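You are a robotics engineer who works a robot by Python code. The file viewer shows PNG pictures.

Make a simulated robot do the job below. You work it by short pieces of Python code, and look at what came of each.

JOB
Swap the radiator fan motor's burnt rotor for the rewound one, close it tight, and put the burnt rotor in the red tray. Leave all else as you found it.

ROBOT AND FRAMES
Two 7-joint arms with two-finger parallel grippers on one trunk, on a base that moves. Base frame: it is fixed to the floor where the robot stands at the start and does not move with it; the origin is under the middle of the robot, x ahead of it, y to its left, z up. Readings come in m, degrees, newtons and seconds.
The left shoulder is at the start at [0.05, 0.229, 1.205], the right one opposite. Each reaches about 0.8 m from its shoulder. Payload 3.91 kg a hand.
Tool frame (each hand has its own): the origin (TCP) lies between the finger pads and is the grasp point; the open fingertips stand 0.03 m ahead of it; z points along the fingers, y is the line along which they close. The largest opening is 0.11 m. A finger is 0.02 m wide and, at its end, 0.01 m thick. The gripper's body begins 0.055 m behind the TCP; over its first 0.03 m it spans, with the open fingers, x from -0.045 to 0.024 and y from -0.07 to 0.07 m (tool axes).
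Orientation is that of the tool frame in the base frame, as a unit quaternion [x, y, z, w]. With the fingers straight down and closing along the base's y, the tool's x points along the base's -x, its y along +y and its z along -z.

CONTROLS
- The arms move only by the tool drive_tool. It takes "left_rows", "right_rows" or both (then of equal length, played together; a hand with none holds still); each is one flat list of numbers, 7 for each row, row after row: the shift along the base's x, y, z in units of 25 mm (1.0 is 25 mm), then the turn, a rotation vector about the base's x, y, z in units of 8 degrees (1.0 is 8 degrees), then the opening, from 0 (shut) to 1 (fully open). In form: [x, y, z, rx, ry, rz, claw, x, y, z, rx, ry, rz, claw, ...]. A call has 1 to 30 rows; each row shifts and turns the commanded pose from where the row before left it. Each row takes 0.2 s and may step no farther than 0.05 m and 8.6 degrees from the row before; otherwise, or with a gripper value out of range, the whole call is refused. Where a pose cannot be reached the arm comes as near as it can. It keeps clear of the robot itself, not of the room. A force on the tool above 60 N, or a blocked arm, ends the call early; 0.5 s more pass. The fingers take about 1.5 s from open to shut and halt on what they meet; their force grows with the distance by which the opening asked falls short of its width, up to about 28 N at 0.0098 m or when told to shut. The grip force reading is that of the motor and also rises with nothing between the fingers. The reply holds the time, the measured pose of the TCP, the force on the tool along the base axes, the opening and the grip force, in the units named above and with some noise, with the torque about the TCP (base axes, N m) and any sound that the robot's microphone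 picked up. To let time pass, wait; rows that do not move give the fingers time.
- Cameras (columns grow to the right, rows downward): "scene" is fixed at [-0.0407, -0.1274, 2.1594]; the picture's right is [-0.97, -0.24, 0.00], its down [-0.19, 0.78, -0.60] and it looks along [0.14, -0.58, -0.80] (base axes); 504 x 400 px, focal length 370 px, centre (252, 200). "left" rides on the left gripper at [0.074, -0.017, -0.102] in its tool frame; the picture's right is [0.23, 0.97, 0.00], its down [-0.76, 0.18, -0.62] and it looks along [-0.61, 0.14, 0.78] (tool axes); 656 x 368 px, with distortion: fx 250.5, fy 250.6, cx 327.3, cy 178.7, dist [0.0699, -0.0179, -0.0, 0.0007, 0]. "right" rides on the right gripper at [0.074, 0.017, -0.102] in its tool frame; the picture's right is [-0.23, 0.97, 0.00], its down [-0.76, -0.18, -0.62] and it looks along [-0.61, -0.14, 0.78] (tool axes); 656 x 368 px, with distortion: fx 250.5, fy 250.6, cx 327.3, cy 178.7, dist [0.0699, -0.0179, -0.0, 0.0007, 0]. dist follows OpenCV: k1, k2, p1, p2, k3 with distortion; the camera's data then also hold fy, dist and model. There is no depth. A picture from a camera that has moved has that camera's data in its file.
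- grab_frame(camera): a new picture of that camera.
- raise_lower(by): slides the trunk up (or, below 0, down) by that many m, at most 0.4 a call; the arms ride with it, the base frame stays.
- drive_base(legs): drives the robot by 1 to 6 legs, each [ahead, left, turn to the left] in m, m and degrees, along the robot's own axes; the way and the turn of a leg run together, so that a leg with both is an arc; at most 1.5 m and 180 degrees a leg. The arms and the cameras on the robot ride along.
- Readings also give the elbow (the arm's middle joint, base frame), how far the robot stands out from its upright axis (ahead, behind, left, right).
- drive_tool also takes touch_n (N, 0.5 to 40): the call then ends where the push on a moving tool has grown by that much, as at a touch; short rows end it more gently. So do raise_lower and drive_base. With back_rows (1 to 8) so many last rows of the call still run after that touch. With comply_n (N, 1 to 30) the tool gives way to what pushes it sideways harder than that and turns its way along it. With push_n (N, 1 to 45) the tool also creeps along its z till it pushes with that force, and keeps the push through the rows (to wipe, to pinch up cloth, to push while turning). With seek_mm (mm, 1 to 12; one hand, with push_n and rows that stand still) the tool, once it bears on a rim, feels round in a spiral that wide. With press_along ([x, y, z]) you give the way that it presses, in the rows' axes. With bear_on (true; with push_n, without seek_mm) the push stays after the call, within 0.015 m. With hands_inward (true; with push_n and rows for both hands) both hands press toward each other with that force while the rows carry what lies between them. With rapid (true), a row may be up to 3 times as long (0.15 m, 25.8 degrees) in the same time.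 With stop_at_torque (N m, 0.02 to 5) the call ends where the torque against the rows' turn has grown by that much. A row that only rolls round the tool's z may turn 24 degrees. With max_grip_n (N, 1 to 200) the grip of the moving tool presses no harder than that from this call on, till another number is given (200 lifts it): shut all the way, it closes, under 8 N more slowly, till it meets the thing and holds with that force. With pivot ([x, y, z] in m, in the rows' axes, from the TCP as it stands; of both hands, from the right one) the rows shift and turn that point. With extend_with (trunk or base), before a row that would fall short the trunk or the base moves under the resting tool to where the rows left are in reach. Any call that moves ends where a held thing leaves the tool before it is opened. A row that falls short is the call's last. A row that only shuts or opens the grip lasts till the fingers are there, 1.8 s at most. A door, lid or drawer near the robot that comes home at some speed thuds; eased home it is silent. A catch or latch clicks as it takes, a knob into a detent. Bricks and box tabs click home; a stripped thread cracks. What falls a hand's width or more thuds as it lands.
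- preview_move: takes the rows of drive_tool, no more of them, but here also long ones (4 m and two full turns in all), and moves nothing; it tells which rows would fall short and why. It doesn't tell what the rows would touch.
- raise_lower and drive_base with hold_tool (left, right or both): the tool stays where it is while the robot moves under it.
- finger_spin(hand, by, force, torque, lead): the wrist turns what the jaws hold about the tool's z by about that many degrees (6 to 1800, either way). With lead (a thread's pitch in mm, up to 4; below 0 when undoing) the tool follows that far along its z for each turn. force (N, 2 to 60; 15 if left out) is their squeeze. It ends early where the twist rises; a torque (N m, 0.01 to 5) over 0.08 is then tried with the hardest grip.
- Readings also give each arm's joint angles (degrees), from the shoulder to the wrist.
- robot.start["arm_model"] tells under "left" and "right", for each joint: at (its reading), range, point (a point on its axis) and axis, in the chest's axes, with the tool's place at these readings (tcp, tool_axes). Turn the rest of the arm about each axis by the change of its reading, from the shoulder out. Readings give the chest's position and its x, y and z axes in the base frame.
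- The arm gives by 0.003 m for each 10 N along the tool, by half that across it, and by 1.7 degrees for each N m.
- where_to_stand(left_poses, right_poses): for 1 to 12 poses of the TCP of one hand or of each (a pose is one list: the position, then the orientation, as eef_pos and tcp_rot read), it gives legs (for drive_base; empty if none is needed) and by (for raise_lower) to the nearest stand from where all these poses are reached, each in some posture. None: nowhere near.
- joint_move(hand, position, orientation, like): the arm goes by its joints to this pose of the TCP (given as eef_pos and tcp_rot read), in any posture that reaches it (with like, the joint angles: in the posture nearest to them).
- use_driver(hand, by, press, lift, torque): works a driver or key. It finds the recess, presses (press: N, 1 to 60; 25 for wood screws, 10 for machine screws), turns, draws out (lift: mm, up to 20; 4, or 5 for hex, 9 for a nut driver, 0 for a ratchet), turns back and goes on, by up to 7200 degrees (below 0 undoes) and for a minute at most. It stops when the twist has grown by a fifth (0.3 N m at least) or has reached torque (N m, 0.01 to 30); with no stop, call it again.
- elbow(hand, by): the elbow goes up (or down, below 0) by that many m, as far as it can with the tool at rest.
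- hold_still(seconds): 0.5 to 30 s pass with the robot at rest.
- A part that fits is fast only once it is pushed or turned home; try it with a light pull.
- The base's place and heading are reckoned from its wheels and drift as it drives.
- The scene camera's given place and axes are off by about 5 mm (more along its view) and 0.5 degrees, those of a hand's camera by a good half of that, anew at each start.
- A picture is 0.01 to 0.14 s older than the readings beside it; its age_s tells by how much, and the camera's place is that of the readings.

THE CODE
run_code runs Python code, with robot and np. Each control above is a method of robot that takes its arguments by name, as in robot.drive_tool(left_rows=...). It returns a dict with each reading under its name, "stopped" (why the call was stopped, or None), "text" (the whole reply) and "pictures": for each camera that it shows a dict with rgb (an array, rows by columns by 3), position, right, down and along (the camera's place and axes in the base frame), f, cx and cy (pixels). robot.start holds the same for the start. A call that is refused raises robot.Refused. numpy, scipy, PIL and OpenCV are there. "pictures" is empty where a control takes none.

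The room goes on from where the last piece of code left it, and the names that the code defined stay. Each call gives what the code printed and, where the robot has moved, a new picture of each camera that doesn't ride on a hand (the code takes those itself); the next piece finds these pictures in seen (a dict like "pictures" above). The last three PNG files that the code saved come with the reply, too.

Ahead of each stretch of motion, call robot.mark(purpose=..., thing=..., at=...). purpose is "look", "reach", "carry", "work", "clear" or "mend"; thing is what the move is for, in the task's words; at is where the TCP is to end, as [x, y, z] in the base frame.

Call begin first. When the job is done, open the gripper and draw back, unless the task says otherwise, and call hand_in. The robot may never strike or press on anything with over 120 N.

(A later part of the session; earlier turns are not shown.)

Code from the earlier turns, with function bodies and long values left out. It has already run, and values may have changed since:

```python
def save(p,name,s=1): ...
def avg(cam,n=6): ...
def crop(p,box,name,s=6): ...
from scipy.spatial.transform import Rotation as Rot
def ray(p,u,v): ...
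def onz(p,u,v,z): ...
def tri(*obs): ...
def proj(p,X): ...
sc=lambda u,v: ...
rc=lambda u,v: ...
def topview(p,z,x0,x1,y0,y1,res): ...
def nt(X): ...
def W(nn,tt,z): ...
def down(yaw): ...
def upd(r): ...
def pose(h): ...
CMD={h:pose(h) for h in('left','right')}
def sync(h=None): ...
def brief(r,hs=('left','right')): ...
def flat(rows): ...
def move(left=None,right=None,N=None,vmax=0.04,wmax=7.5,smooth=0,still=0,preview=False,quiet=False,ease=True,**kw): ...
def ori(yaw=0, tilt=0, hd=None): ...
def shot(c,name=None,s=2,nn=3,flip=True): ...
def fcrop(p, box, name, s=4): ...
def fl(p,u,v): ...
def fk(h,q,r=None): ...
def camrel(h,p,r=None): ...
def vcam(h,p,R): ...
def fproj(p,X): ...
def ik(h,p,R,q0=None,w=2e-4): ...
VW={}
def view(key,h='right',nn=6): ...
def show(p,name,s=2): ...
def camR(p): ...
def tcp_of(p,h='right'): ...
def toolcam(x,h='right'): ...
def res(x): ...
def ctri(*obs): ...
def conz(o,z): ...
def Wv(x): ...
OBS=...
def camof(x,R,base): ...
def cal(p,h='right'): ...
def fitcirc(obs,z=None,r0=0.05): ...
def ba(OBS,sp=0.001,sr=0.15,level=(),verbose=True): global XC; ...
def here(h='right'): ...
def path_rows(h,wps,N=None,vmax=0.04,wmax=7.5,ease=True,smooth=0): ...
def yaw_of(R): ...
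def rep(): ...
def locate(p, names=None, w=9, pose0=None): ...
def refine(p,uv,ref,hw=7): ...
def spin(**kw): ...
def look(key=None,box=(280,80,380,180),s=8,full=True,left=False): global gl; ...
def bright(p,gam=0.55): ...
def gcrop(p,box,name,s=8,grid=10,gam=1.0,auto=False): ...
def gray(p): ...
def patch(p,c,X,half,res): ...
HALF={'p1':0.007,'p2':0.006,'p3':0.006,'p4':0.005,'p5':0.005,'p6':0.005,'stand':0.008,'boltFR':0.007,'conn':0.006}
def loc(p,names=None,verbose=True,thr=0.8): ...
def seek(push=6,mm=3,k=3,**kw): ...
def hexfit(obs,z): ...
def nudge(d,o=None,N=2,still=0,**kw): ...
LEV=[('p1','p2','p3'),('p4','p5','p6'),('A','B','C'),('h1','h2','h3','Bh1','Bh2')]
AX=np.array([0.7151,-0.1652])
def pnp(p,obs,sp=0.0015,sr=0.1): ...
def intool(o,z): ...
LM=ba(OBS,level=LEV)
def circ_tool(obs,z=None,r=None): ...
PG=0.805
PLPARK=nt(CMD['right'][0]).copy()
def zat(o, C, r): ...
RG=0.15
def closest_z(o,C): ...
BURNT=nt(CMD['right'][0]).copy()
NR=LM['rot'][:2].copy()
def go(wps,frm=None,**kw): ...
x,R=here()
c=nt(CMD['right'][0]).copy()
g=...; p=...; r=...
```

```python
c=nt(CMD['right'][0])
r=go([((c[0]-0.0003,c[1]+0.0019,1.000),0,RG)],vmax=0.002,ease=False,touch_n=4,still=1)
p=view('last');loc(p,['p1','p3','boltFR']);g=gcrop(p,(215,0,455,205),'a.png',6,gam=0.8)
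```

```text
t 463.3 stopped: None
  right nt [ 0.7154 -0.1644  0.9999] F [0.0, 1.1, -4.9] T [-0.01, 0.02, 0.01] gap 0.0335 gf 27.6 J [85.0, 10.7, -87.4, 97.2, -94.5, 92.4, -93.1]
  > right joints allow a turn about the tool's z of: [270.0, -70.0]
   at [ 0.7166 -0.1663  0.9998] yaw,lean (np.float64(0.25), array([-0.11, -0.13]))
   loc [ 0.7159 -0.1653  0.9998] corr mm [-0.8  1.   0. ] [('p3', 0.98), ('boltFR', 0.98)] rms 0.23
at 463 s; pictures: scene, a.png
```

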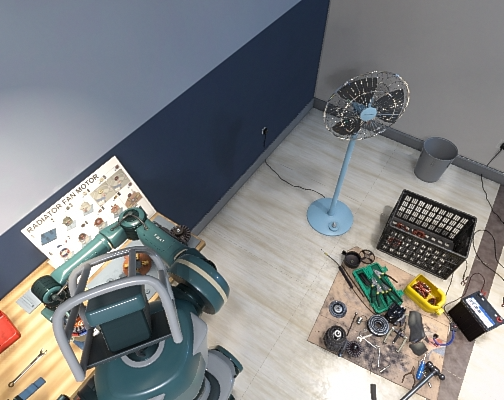

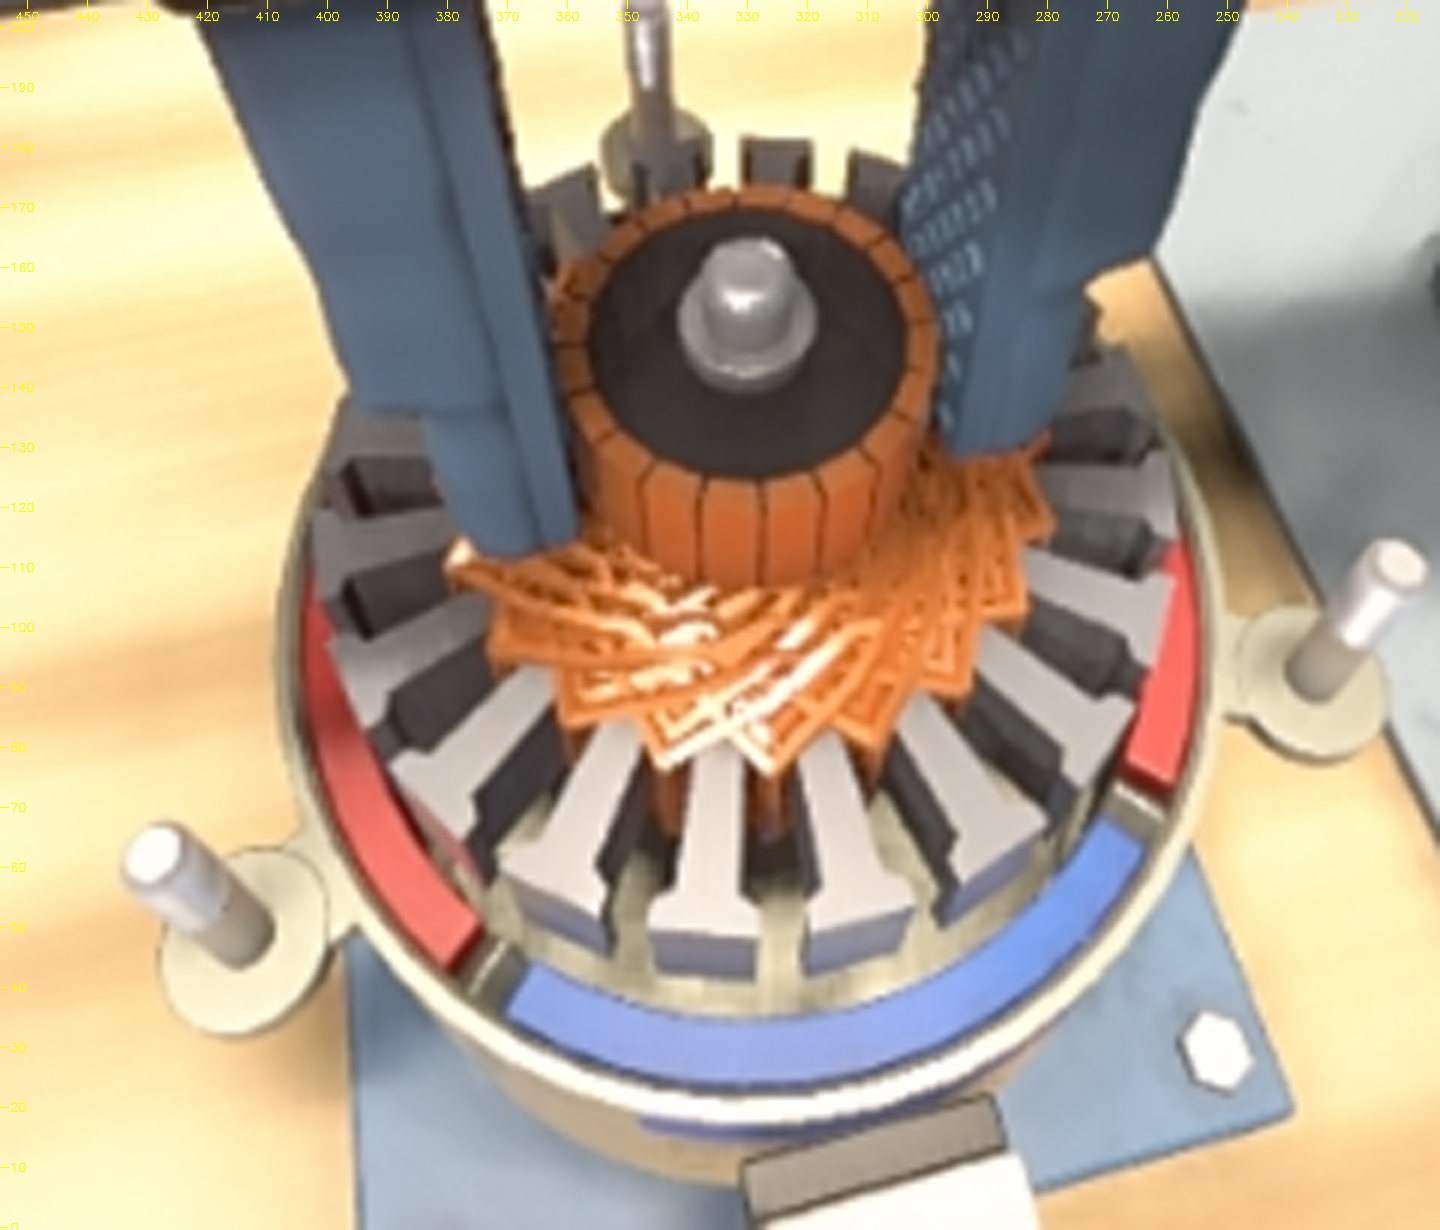

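```python
c=nt(CMD['right'][0])
r=go([((c[0]-0.0003,c[1],0.964),0,RG)],vmax=0.0015,ease=False,touch_n=8)
p=view('nrotin');loc(p,['p1','p3','boltFR']);g=gcrop(p,(215,0,455,205),'a.png',6,gam=0.8)
```

```text
t 468.9 stopped: stopped in row 25 (right hand): the force on the tool changed by as much as was asked; the commanded pose now lies on the row's line, as far along as the tool got
  right nt [ 0.7153 -0.1662  0.9702] F [-0.4, -0.2, -2.4] T [-0.03, -0.03, 0.03] gap 0.0335 gf 28.2 J [82.3, 10.6, -89.9, 96.7, -97.5, 89.7, -93.4]
  > right joints allow a turn about the tool's z of: [270.0, -80.0]
  > stopped in row 25 (right hand): the force on the tool changed by as much as was asked; the commanded pose now lies on the row's line, as far along as the tool got
   at [ 0.7156 -0.1662  0.9692] yaw,lean (np.float64(0.15), array([-0.14,  0.06]))
   loc [ 0.7156 -0.1658  0.9691] corr mm [ 0.   0.4 -0.1] [('boltFR', 0.98)] rms 0.07
at 469 s; pictures: scene, a.png
```

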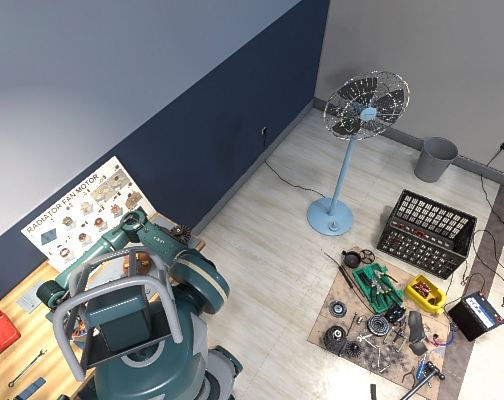

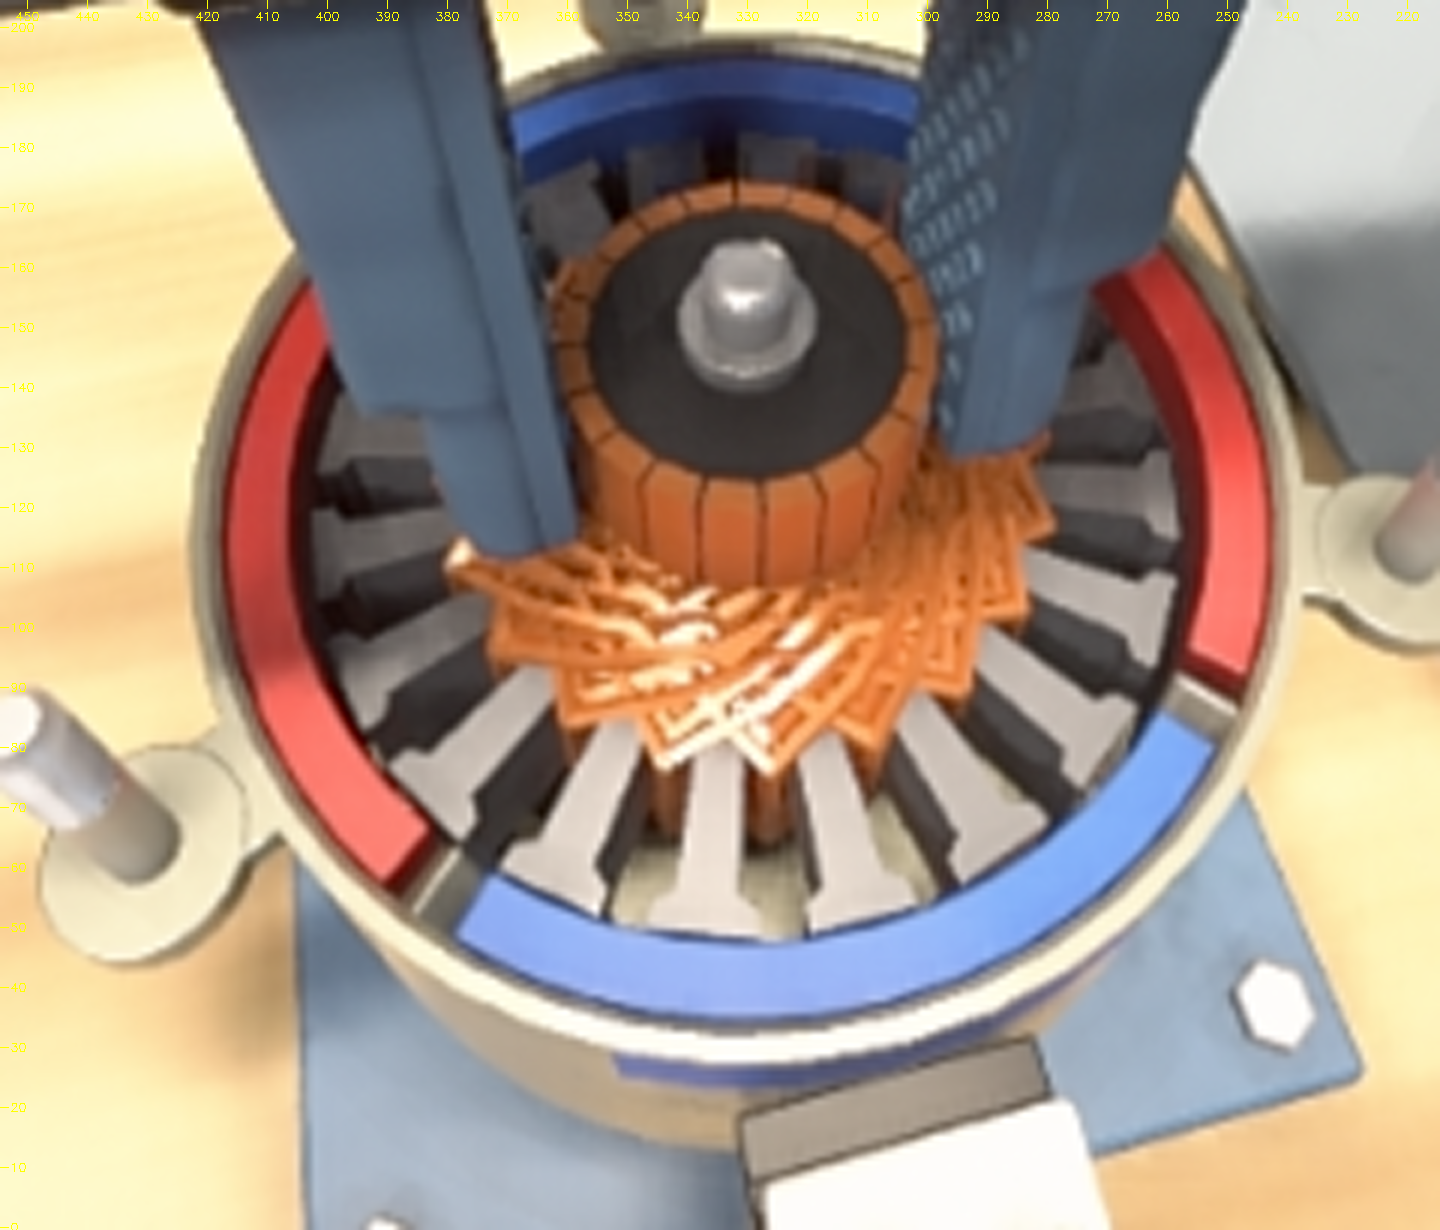

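```python
robot.mark(purpose='work',thing='rewound rotor',at=list(W(*AX,0.9685)))
c=nt(CMD['right'][0]).copy()
r=go([(c+[0,0,-0.0045],0,RG)],vmax=0.0015,ease=False,still=2);print(r.get('right_mean force'))
p=view('last');loc(p,['p1','p3','boltFR']);g=gcrop(p,(215,0,455,205),'a.png',5,gam=0.8)
```

```text
t 470.0 stopped: None
  right nt [ 0.7149 -0.1664  0.9701] F [-1.3, -1.0, 6.4] T [-0.07, 0.05, -0.01] gap 0.0335 gf 27.8 J [82.3, 10.7, -89.9, 96.7, -97.6, 89.7, -93.4]
  > right joints allow a turn about the tool's z of: [270.0, -80.0]
   at [ 0.7158 -0.1647  0.9684] yaw,lean (np.float64(0.28), array([-0.06, -0.09]))
[-0.6, -0.17, 6.57]
   loc [ 0.7151 -0.1657  0.9686] corr mm [-0.7 -1.   0.2] [('boltFR', 0.98)] rms 0.17
at 470 s; pictures: scene, a.png
```

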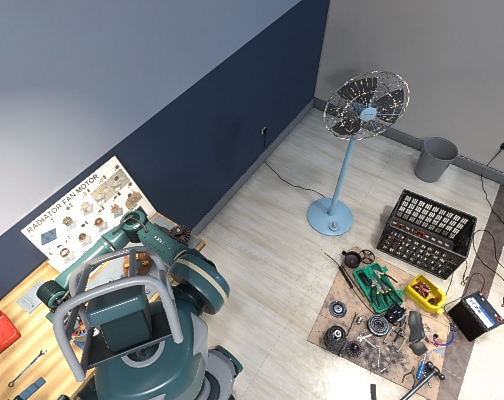

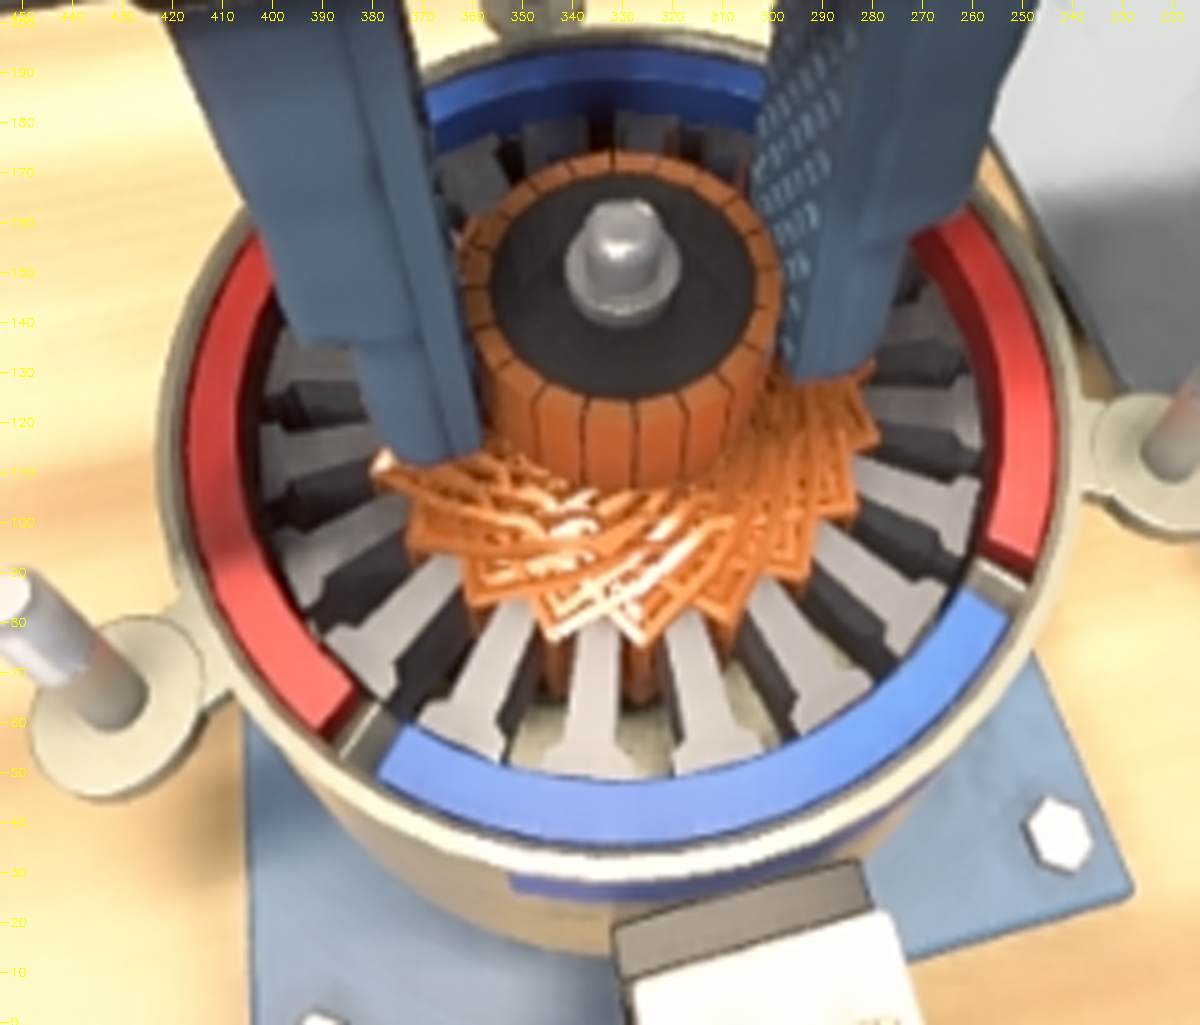

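```python
robot.mark(purpose='clear',thing='rewound rotor',at=list(W(*AX,1.02)))
r=go([(c+[0,0,-0.0008],0,RG)],N=1,ease=False,quiet=True)
r=go([(None,None,0.42)],N=1,quiet=True)
x=nt(CMD['right'][0]).copy()
robot.mark(purpose='reach',thing='brush plate',at=list(W(*PLPARK)))
r=go([((x[0],x[1],1.018),0,0.42),((0.735,-0.30,1.018),-25,0.8),((PLPARK[0],PLPARK[1],0.96),-45,0.935),((PLPARK[0],PLPARK[1],0.918),-45,0.935)],smooth=0.6,quiet=True)
r=go([((PLPARK[0],PLPARK[1],0.906),-45,0.935)],vmax=0.004,ease=False,touch_n=3,still=1)
p=view('R20');g=gcrop(p,(190,0,480,215),'a.png',5,gam=0.8);gl=gcrop(avg('left',4),(220,20,400,170),'c.png',6,gam=0.8)
```

```text
at [ 0.7158 -0.1647  0.9683] yaw,lean (np.float64(0.09), array([ 0.04, -0.24]))
   at [ 0.7159 -0.1646  0.9685] yaw,lean (np.float64(0.11), array([ 0.05, -0.25]))
   at [ 0.756  -0.4435  0.9152] yaw,lean (np.float64(-44.76), array([ 0.03, -0.05]))
t 476.0 stopped: None
  right nt [ 0.7543 -0.4391  0.9074] F [0.4, 0.2, 0.4] T [0.0, 0.0, 0.0] gap 0.1026 gf 0.0 J [72.8, 54.2, -88.2, 106.7, -103.2, 81.3, -81.1]
  > right joints allow a turn about the tool's z of: [250.0, -90.0]
   at [ 0.7549 -0.4405  0.9086] yaw,lean (np.float64(-44.81), array([ 0.06, -0.08]))
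at 476 s; pictures: scene, a.png, c.png
```

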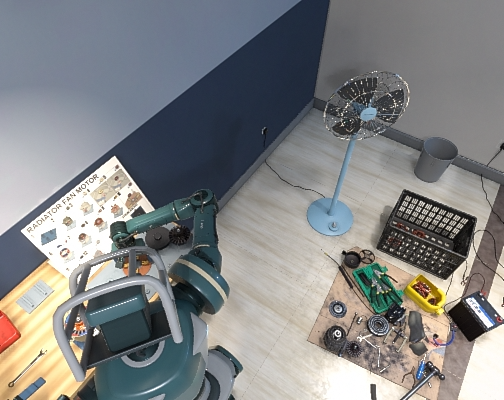

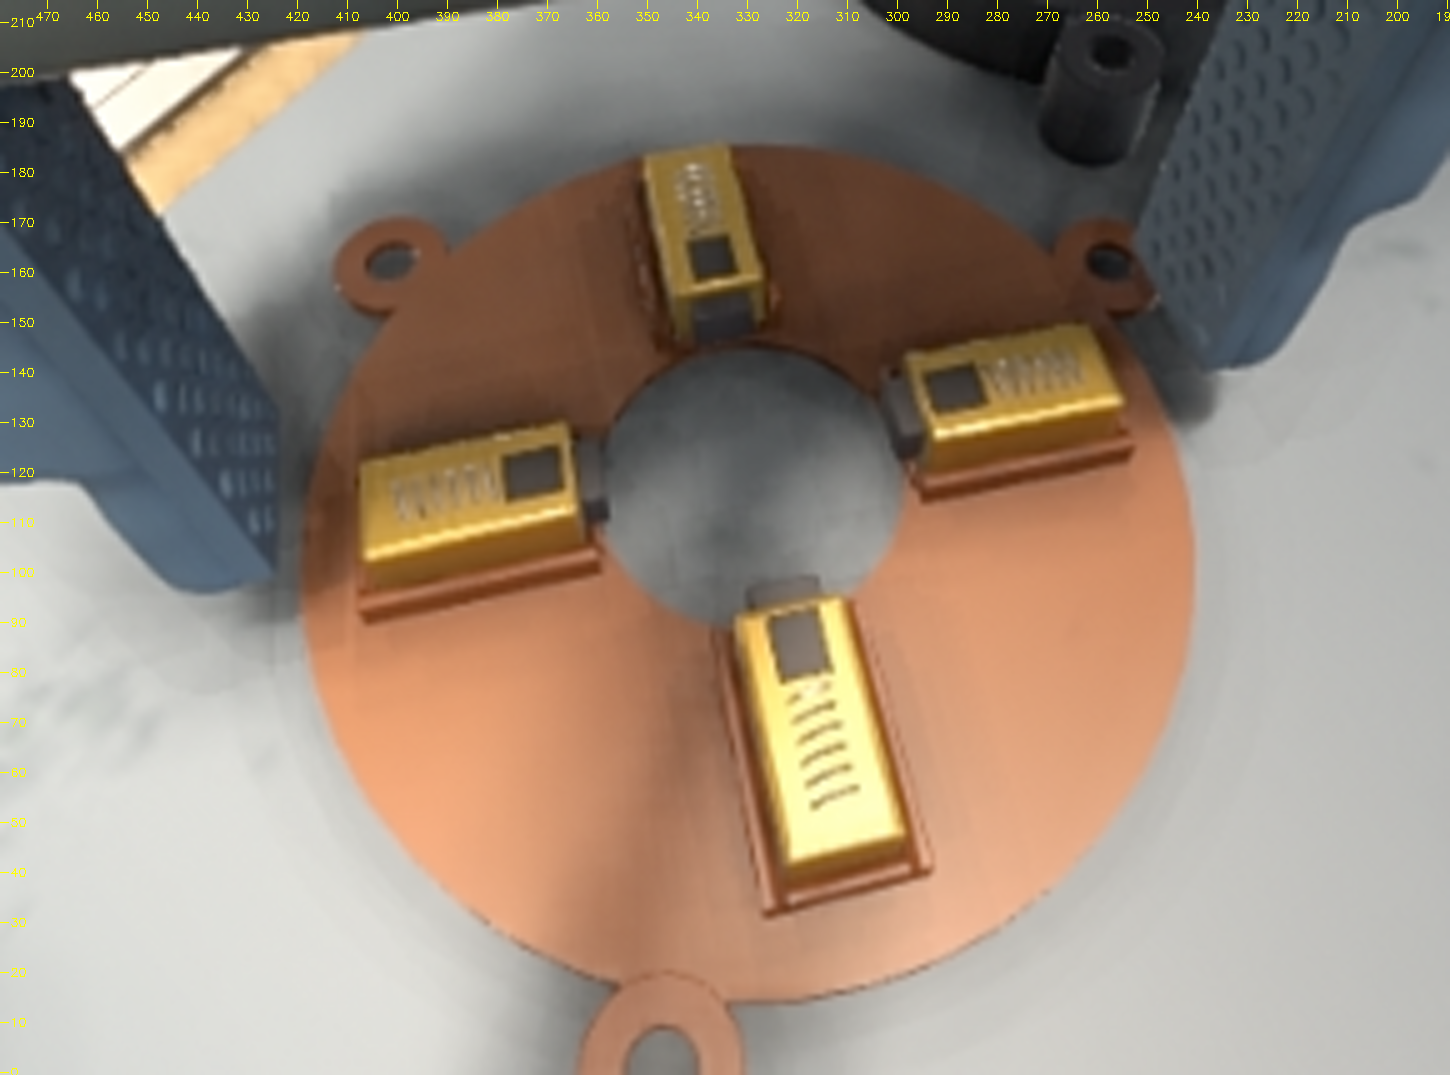

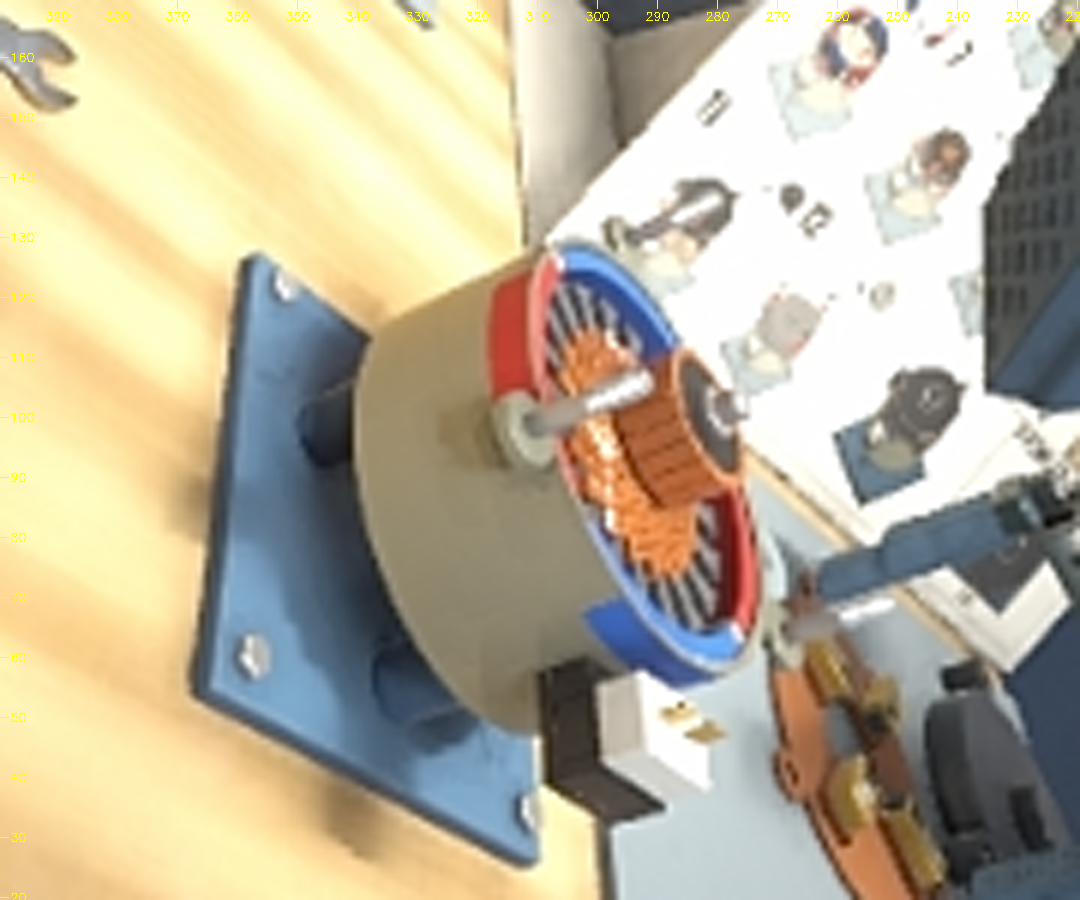

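```python
E=[(302,560),(325,420),(385,318),(460,242),(560,183),(770,143),(880,160),(1000,215),(1150,370),(1190,490),(1193,610),(1160,750),(1070,875),(930,968),(790,1000),(550,960),(430,870),(340,740)]
ct=circ_tool([g(*a) for a in E],r=0.0552);print(ct)
x,R=tcp_of(VW['R20']);print(nt(x+R.apply([ct[0][0],ct[0][1],ct[0][3]])),nt(CMD['right'][0]))
for nme,uv in dict(C=(391,262),A=(1108,262),B=(662,1068)).items(): print(nme,intool(g(*uv),ct[0][3]))
```

```text
(array([ 0.0012, -0.    ,  0.0542,  0.0488]), 0.0003)
[ 0.7541 -0.4397  0.8598] [ 0.7532 -0.4383  0.906 ]
C [-0.0421  0.0427  0.0488]
A [-0.0189 -0.0572  0.0488]
B [0.058  0.0216 0.0488]
at 476 s; pictures: none, as the robot has not moved
```

```python
c=nt(CMD['right'][0]).copy();tg=c[:2]+[-0.0004,0.0004]
r=go([((*tg,0.894),-45,0.935)],vmax=0.004,ease=False,touch_n=3,quiet=True)
if not r['stopped']: r=go([((*tg,0.884),-45,0.935)],vmax=0.001,ease=False,touch_n=3)
r=nudge([0,0,-0.0004],o=PG,N=2,still=3);print(r.get('right_mean force'))
p=view('R21');g=gcrop(p,(190,0,480,215),'a.png',5,gam=0.8)
```

```text
at [ 0.7536 -0.4405  0.8941] yaw,lean (np.float64(-44.76), array([ 0.03, -0.16]))
t 479.6 stopped: stopped in row 9 (right hand): the force on the tool changed by as much as was asked; the commanded pose now lies on the row's line, as far along as the tool got
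  right nt [ 0.7525 -0.4402  0.8891] F [-0.2, 0.0, 0.2] T [0.0, 0.01, 0.05] gap 0.1026 gf 0.2 J [70.9, 53.7, -89.0, 105.7, -105.0, 79.3, -81.2]
  > right joints allow a turn about the tool's z of: [260.0, -90.0]
  > stopped in row 9 (right hand): the force on the tool changed by as much as was asked; the commanded pose now lies on the row's line, as far along as the tool got
   at [ 0.753  -0.4401  0.8891] yaw,lean (np.float64(-44.6), array([ 0.01, -0.07]))
t 481.0 stopped: None
  right nt [ 0.7513 -0.4378  0.8884] F [0.8, -0.1, -0.5] T [-0.05, 0.08, -0.03] gap 0.0948 gf 16.5 J [70.8, 53.7, -89.0, 105.9, -105.1, 79.3, -80.9]
  > right joints allow a turn about the tool's z of: [260.0, -90.0]
   at [ 0.7509 -0.4392  0.8894] yaw,lean (np.float64(-44.75), array([ 0.05, -0.02]))
[0.15, 0.03, -0.14]
at 481 s; pictures: scene, a.png
```

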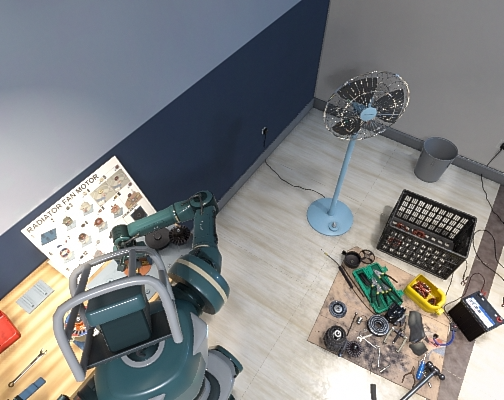

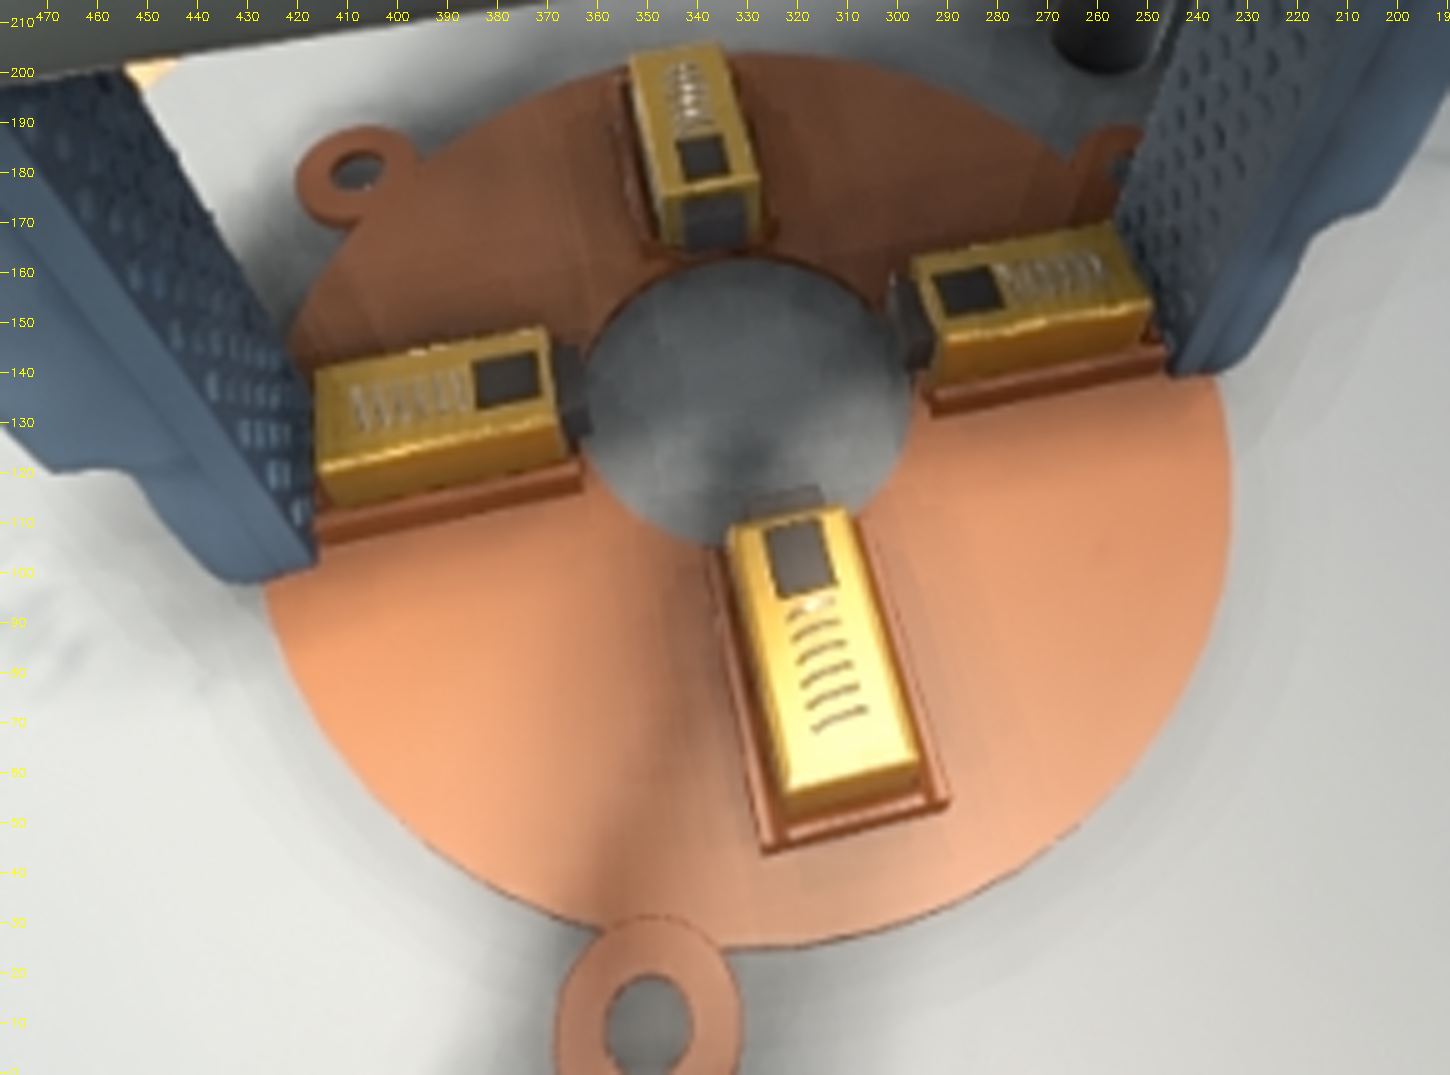

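```python
c=nt(CMD['right'][0]).copy();PIN=np.array([0.7147,-0.1648])
robot.mark(purpose='carry',thing='brush plate',at=list(W(*PIN,0.971)))
r=go([(c+[0,0,0.008],-45,PG)],vmax=0.003,ease=False,quiet=True);print(r['right_finger_gap'],r['right_ft_force'])
r=go([((c[0],c[1],1.0),-45,PG),((0.74,-0.33,1.03),-45,PG),((*PIN,1.03),-45,PG),((*PIN,1.016),-45,PG)],vmax=0.025,smooth=1.0,quiet=True)
r=go([((*PIN,1.005),-45,PG)],vmax=0.002,ease=False,touch_n=3,still=1)
p=view('R22');loc(p,['p1']);g=gcrop(p,(190,0,480,215),'a.png',5,gam=0.8);show(p,'b.png')
```

```text
at [ 0.7536 -0.4385  0.8966] yaw,lean (np.float64(-44.88), array([0.08, 0.14]))
0.0948 [0.7, 0.3, -1.4]
   at [ 0.7137 -0.1656  1.0162] yaw,lean (np.float64(-44.88), array([-0.03,  0.02]))
t 487.7 stopped: None
  right nt [ 0.7151 -0.1661  1.0052] F [0.3, 0.0, -0.3] T [0.04, -0.01, 0.01] gap 0.0948 gf 16.6 J [83.9, 10.8, -85.3, 97.6, -95.6, 94.3, -48.1]
  > right joints allow a turn about the tool's z of: [220.0, -120.0]
   at [ 0.7158 -0.1679  1.005 ] yaw,lean (np.float64(-44.73), array([-0.06, -0.04]))
   loc [ 0.7159 -0.167   1.0043] corr mm [ 0.1  0.9 -0.7] [('p1', 0.96)] rms 0.3
at 488 s; pictures: scene, a.png, b.png
```

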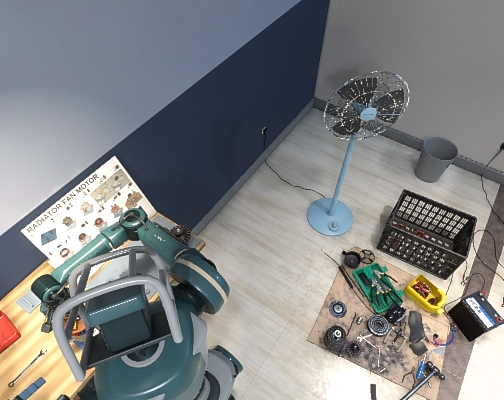

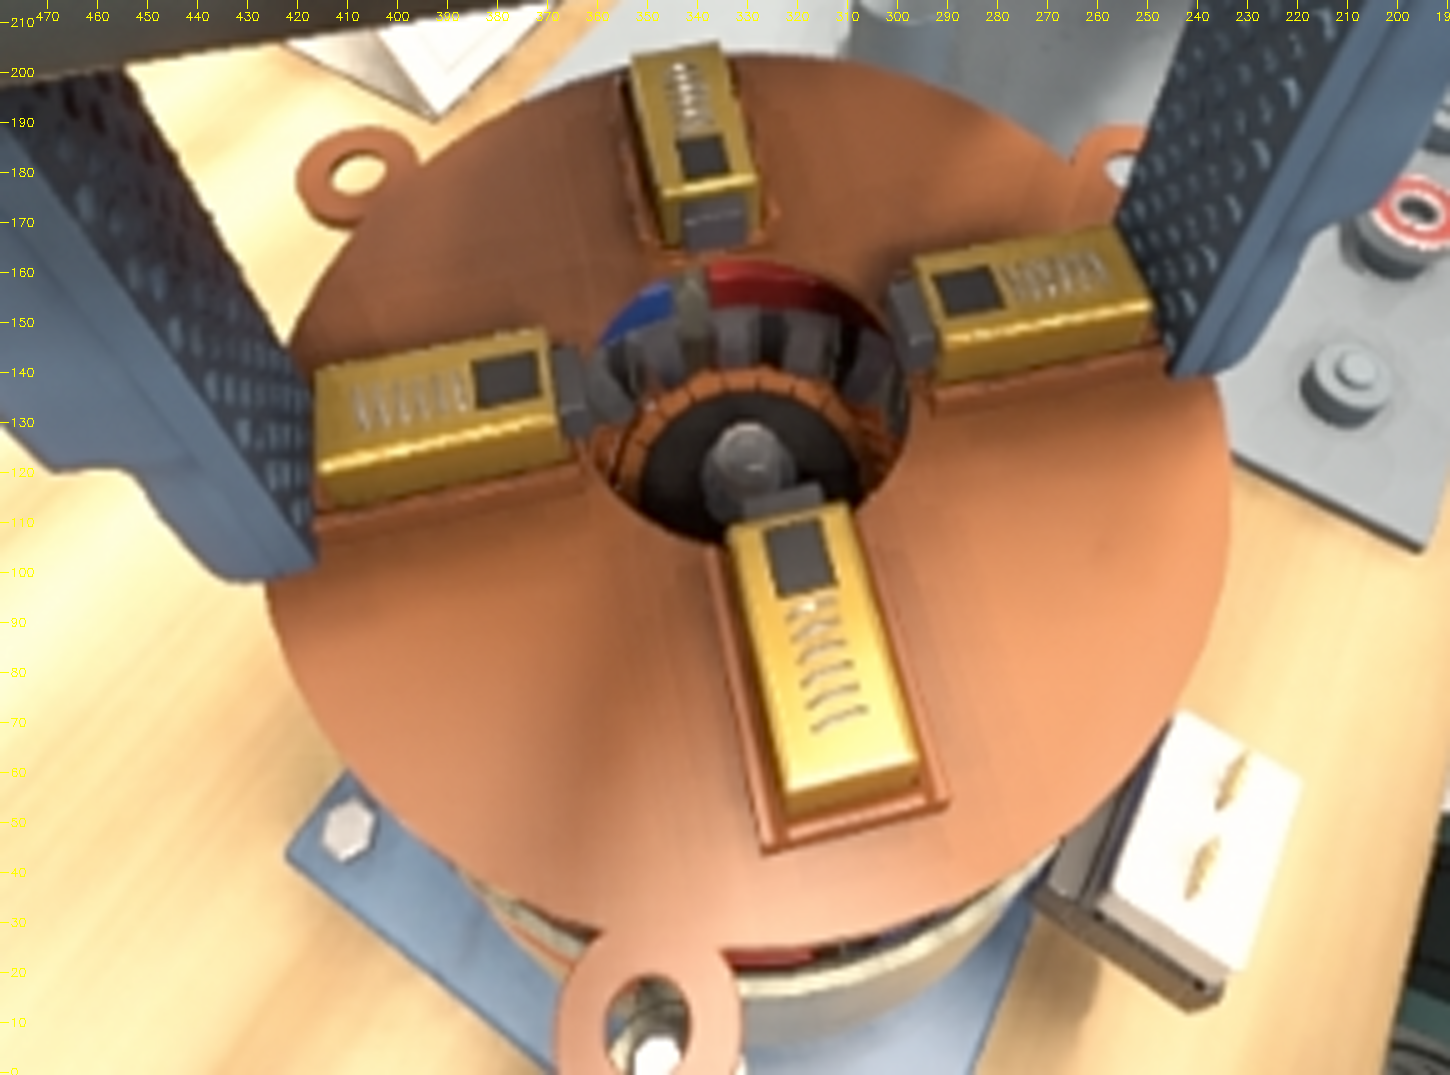

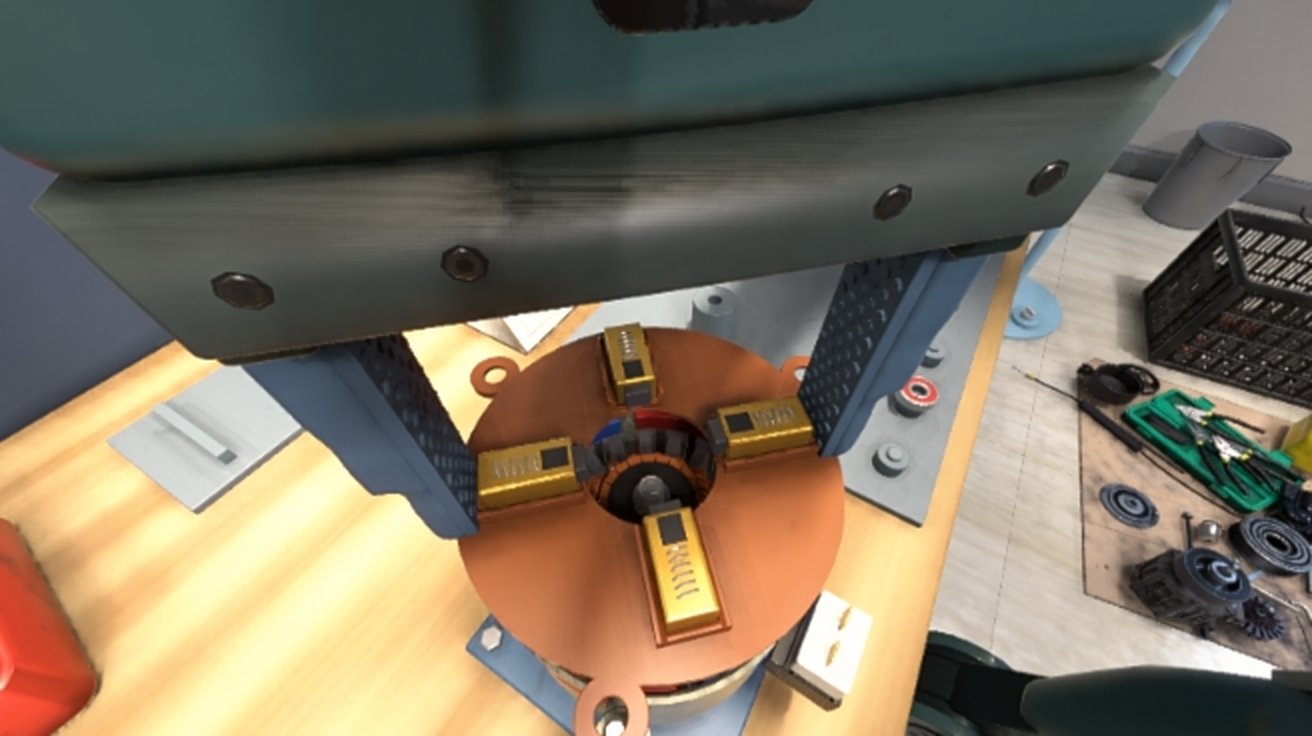

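```python
def gmap(p,box,s):
    u0,v0,u1,v1=box;return lambda x,y:(p,u1-0.5-x/s,v1-0.5-y/s)
BX=(190,0,480,215)
g15,g16,g17,gfree=[gmap(VW[k],BX,5) for k in('R15','R16','R17','plfree')]
OBS['boltBL']=[g15(344,810),g16(288,765),g17(294,763),gfree(350,826),fl(VW['R8'],627,445)]
OBS['B']+=[g16(613,983),g17(624,981),gfree(657,1045)];OBS['A'].append(g16(1177,31));OBS['shaft']+=[g16(737,272),g17(745,273),gfree(745,438)]
OBS['p1']+=[g16(1419,268),g17(1421,270),gfree(1346,362)]
OBS['term']=[g15(1183,683),g16(1248,598),g17(1254,597),gfree(1178,701)];OBS['term2']=[g15(1231,935),g16(1327,895),g17(1334,893),gfree(1231,955)]
g8=gmap(VW['R8'],(290,90,370,170),10);OBS['boltBL'][-1]=g8(272,248);OBS['B'].append(g8(400,378))
for k,uv in dict(p1=(1078,597),p2=(1166,573),p3=(1250,550),A=(973,408),boltFR=(891,577)).items(): OBS[k].append(fl(VW['R8'],*uv))
LM=ba(OBS,level=LEV);print({k:LM[k] for k in('A','B','C','shaft','boltBL','term','term2')})
HALF.update(boltBL=0.007,term=0.005,term2=0.005);NM45=['p1','boltBL','term','term2']
x=pnp(p,[(LM['boltBL'],g(349,830)),(LM['p1'],g(1355,369)),(LM['B'],g(657,1058)),(LM['shaft'],g(748,444)),(LM['term'],g(1182,709))])
p.pop('pose');loc(p,NM45)
for k in('R17','plfree'): print(k,nt(VW[k]['pose'][0]),yaw_of(VW[k]['pose'][1]))
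print('hole',intool(g(648,1025),0.0312),'stud',intool(g(657,1058),x[2]-0.9667))
```

```text
view [ 0.6598 -0.4087  1.0376] [ 0.4 -0.1 -0.2] [-0.02  0.05 -0.12]
view [ 0.6692 -0.3018  1.0382] [ 0.1 -0.6 -0.8] [ 0.   -0.09 -0.11]
view [ 0.6876 -0.2179  1.0092] [ 1.1 -0.8  1. ] [-0.08  0.07 -0.1 ]
view [ 0.692  -0.2217  0.9886] [-0.2  0.1 -0.2] [-0.05 -0.01 -0.1 ]
view [ 0.6422 -0.4259  0.9077] [ 0.3  0.6 -0.2] [ 0.05 -0.03 -0.25]
view [ 0.7137 -0.1682  1.0048] [-1.2 -0.8  0.9] [-0.08  0.08  0.14]
view [ 0.7136 -0.165   1.0074] [ 0.2 -0.1 -0.4] [0.01 0.06 0.1 ]
view [ 0.714  -0.1642  1.0026] [-0.4  0.8  0.2] [ 0.06  0.01 -0.05]
view [ 0.7137 -0.1654  0.9709] [ 0.  -0.4 -0.6] [ 0.02 -0.06  0.1 ]
view [ 0.7142 -0.1649  0.9709] [-0.7 -0.  -0.2] [ 0.11 -0.07 -0.02]
view [ 0.7146 -0.1655  1.006 ] [-0.3  0.2 -0.8] [ 0.04 -0.06  0.09]
view [ 0.6872 -0.1095  1.0073] [0.2 1.2 1.2] [-0.18  0.04  0.26]
view [ 0.7202 -0.2366  1.0154] [ 0.2 -0.3  0.3] [ 0.01 -0.16 -0.02]
rms 0.42700112177875893 XC [-0.0041 -0.0017  0.0032] [0.2945 0.1039 0.073 ] [ 0.0191  0.0009 -0.0003]
{'A': array([ 0.6898, -0.2207,  0.9664]), 'B': array([ 0.6893, -0.1101,  0.9664]), 'C': array([ 0.7756, -0.1656,  0.9661]), 'shaft': array([ 0.7151, -0.1655,  0.9636]), 'boltBL': array([ 0.7616, -0.1113,  0.8639]), 'term': array([ 0.6558, -0.1779,  0.9312]), 'term2': array([ 0.6419, -0.1528,  0.9352])}
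   pnp [ 0.7155 -0.1662  1.0055] corr [-0.4  1.8  0.5] res [ 0.1  0.1 -0.  -0.  -0.2 -0.3 -0.1  0.1  0.3  0.2]
   loc [ 0.7156 -0.1664  1.0047] corr mm [-0.3  1.6 -0.3] [('p1', 0.97), ('boltBL', 0.98)] rms 0.17
R17 [ 0.7142 -0.1649  0.9709] (np.float64(-44.58), array([0.04, 0.03]))
plfree [ 0.7146 -0.1655  1.006 ] (np.float64(-45.05), array([ 0.05, -0.07]))
hole [0.0563 0.0215 0.0312] stud [0.058  0.0215 0.0388]
at 488 s; pictures: none, as the robot has not moved
```

```python
c=nt(CMD['right'][0]).copy();tg=c[:2]+[-0.0012,0.0012]
r=go([((*tg,1.003),-44.9,PG),((*tg,0.990),-44.9,PG)],vmax=0.001,ease=False,touch_n=2.5,still=2);print(r.get('right_mean force'))
p=view('R23');loc(p,NM45);g=gcrop(p,BX,'a.png',5,gam=0.8)
```

```text
t 491.5 stopped: None
  right nt [ 0.7121 -0.1647  0.9892] F [0.4, -0.9, -1.3] T [-0.02, -0.01, 0.01] gap 0.0948 gf 16.0 J [82.5, 10.6, -86.6, 97.6, -97.1, 93.0, -47.9]
  > right joints allow a turn about the tool's z of: [220.0, -120.0]
   at [ 0.7133 -0.1648  0.9887] yaw,lean (np.float64(-44.77), array([0.05, 0.  ]))
[0.41, -0.19, -0.81]
   loc [ 0.7134 -0.1648  0.9891] corr mm [0.1 0.1 0.3] [('p1', 0.97), ('boltBL', 0.95), ('term', 0.98)] rms 0.16
at 492 s; pictures: scene, a.png
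```

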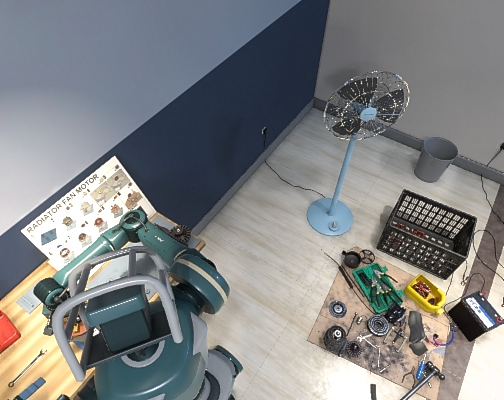

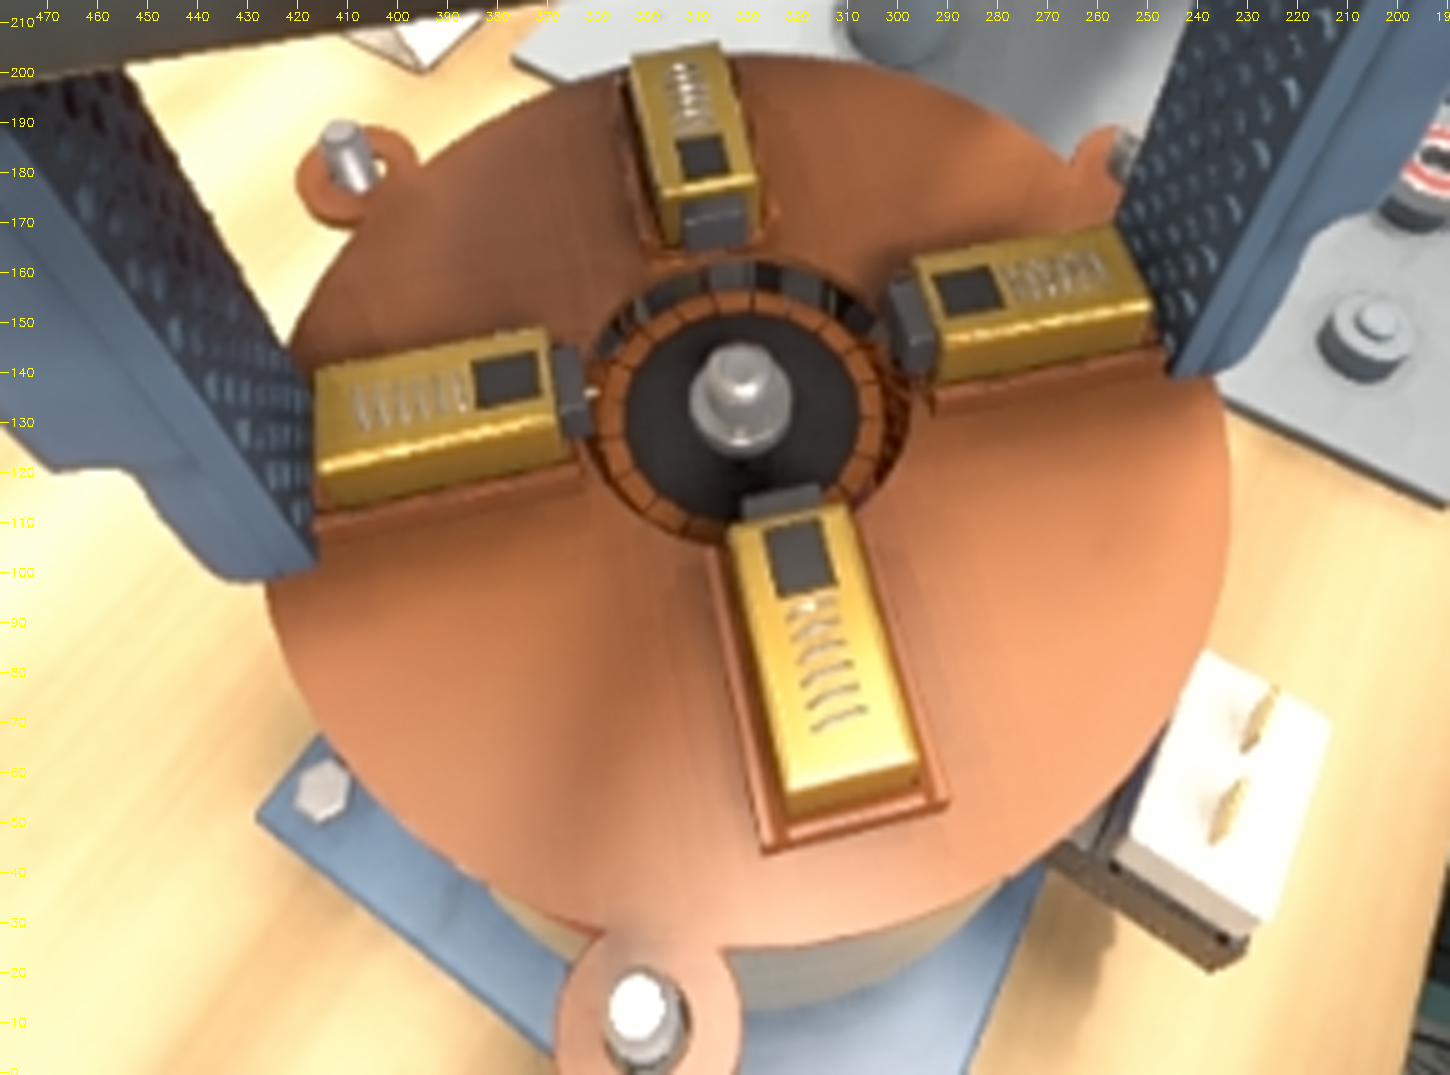

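```python
c=nt(CMD['right'][0]).copy();tg=c[:2]+[0.0005,0.0]
r=go([((*tg,0.987),-44.9,PG),((*tg,0.980),-44.9,PG)],vmax=0.001,ease=False,touch_n=2.5,still=1)
p=view('R24');loc(p,NM45);g=gcrop(p,BX,'a.png',5,gam=0.8)
```

```text
t 494.1 stopped: None
  right nt [ 0.7127 -0.1644  0.9804] F [1.3, 0.1, -1.0] T [-0.01, 0.02, 0.02] gap 0.0948 gf 16.0 J [81.7, 10.5, -87.4, 97.3, -98.0, 92.2, -48.1]
  > right joints allow a turn about the tool's z of: [220.0, -120.0]
   at [ 0.7129 -0.1645  0.9803] yaw,lean (np.float64(-44.76), array([ 0.01, -0.01]))
   loc [ 0.7138 -0.1645  0.9801] corr mm [ 0.9  0.  -0.2] [('p1', 0.96), ('boltBL', 0.93), ('term', 0.87), ('term2', 0.99)] rms 0.28
at 494 s; pictures: scene, a.png
```

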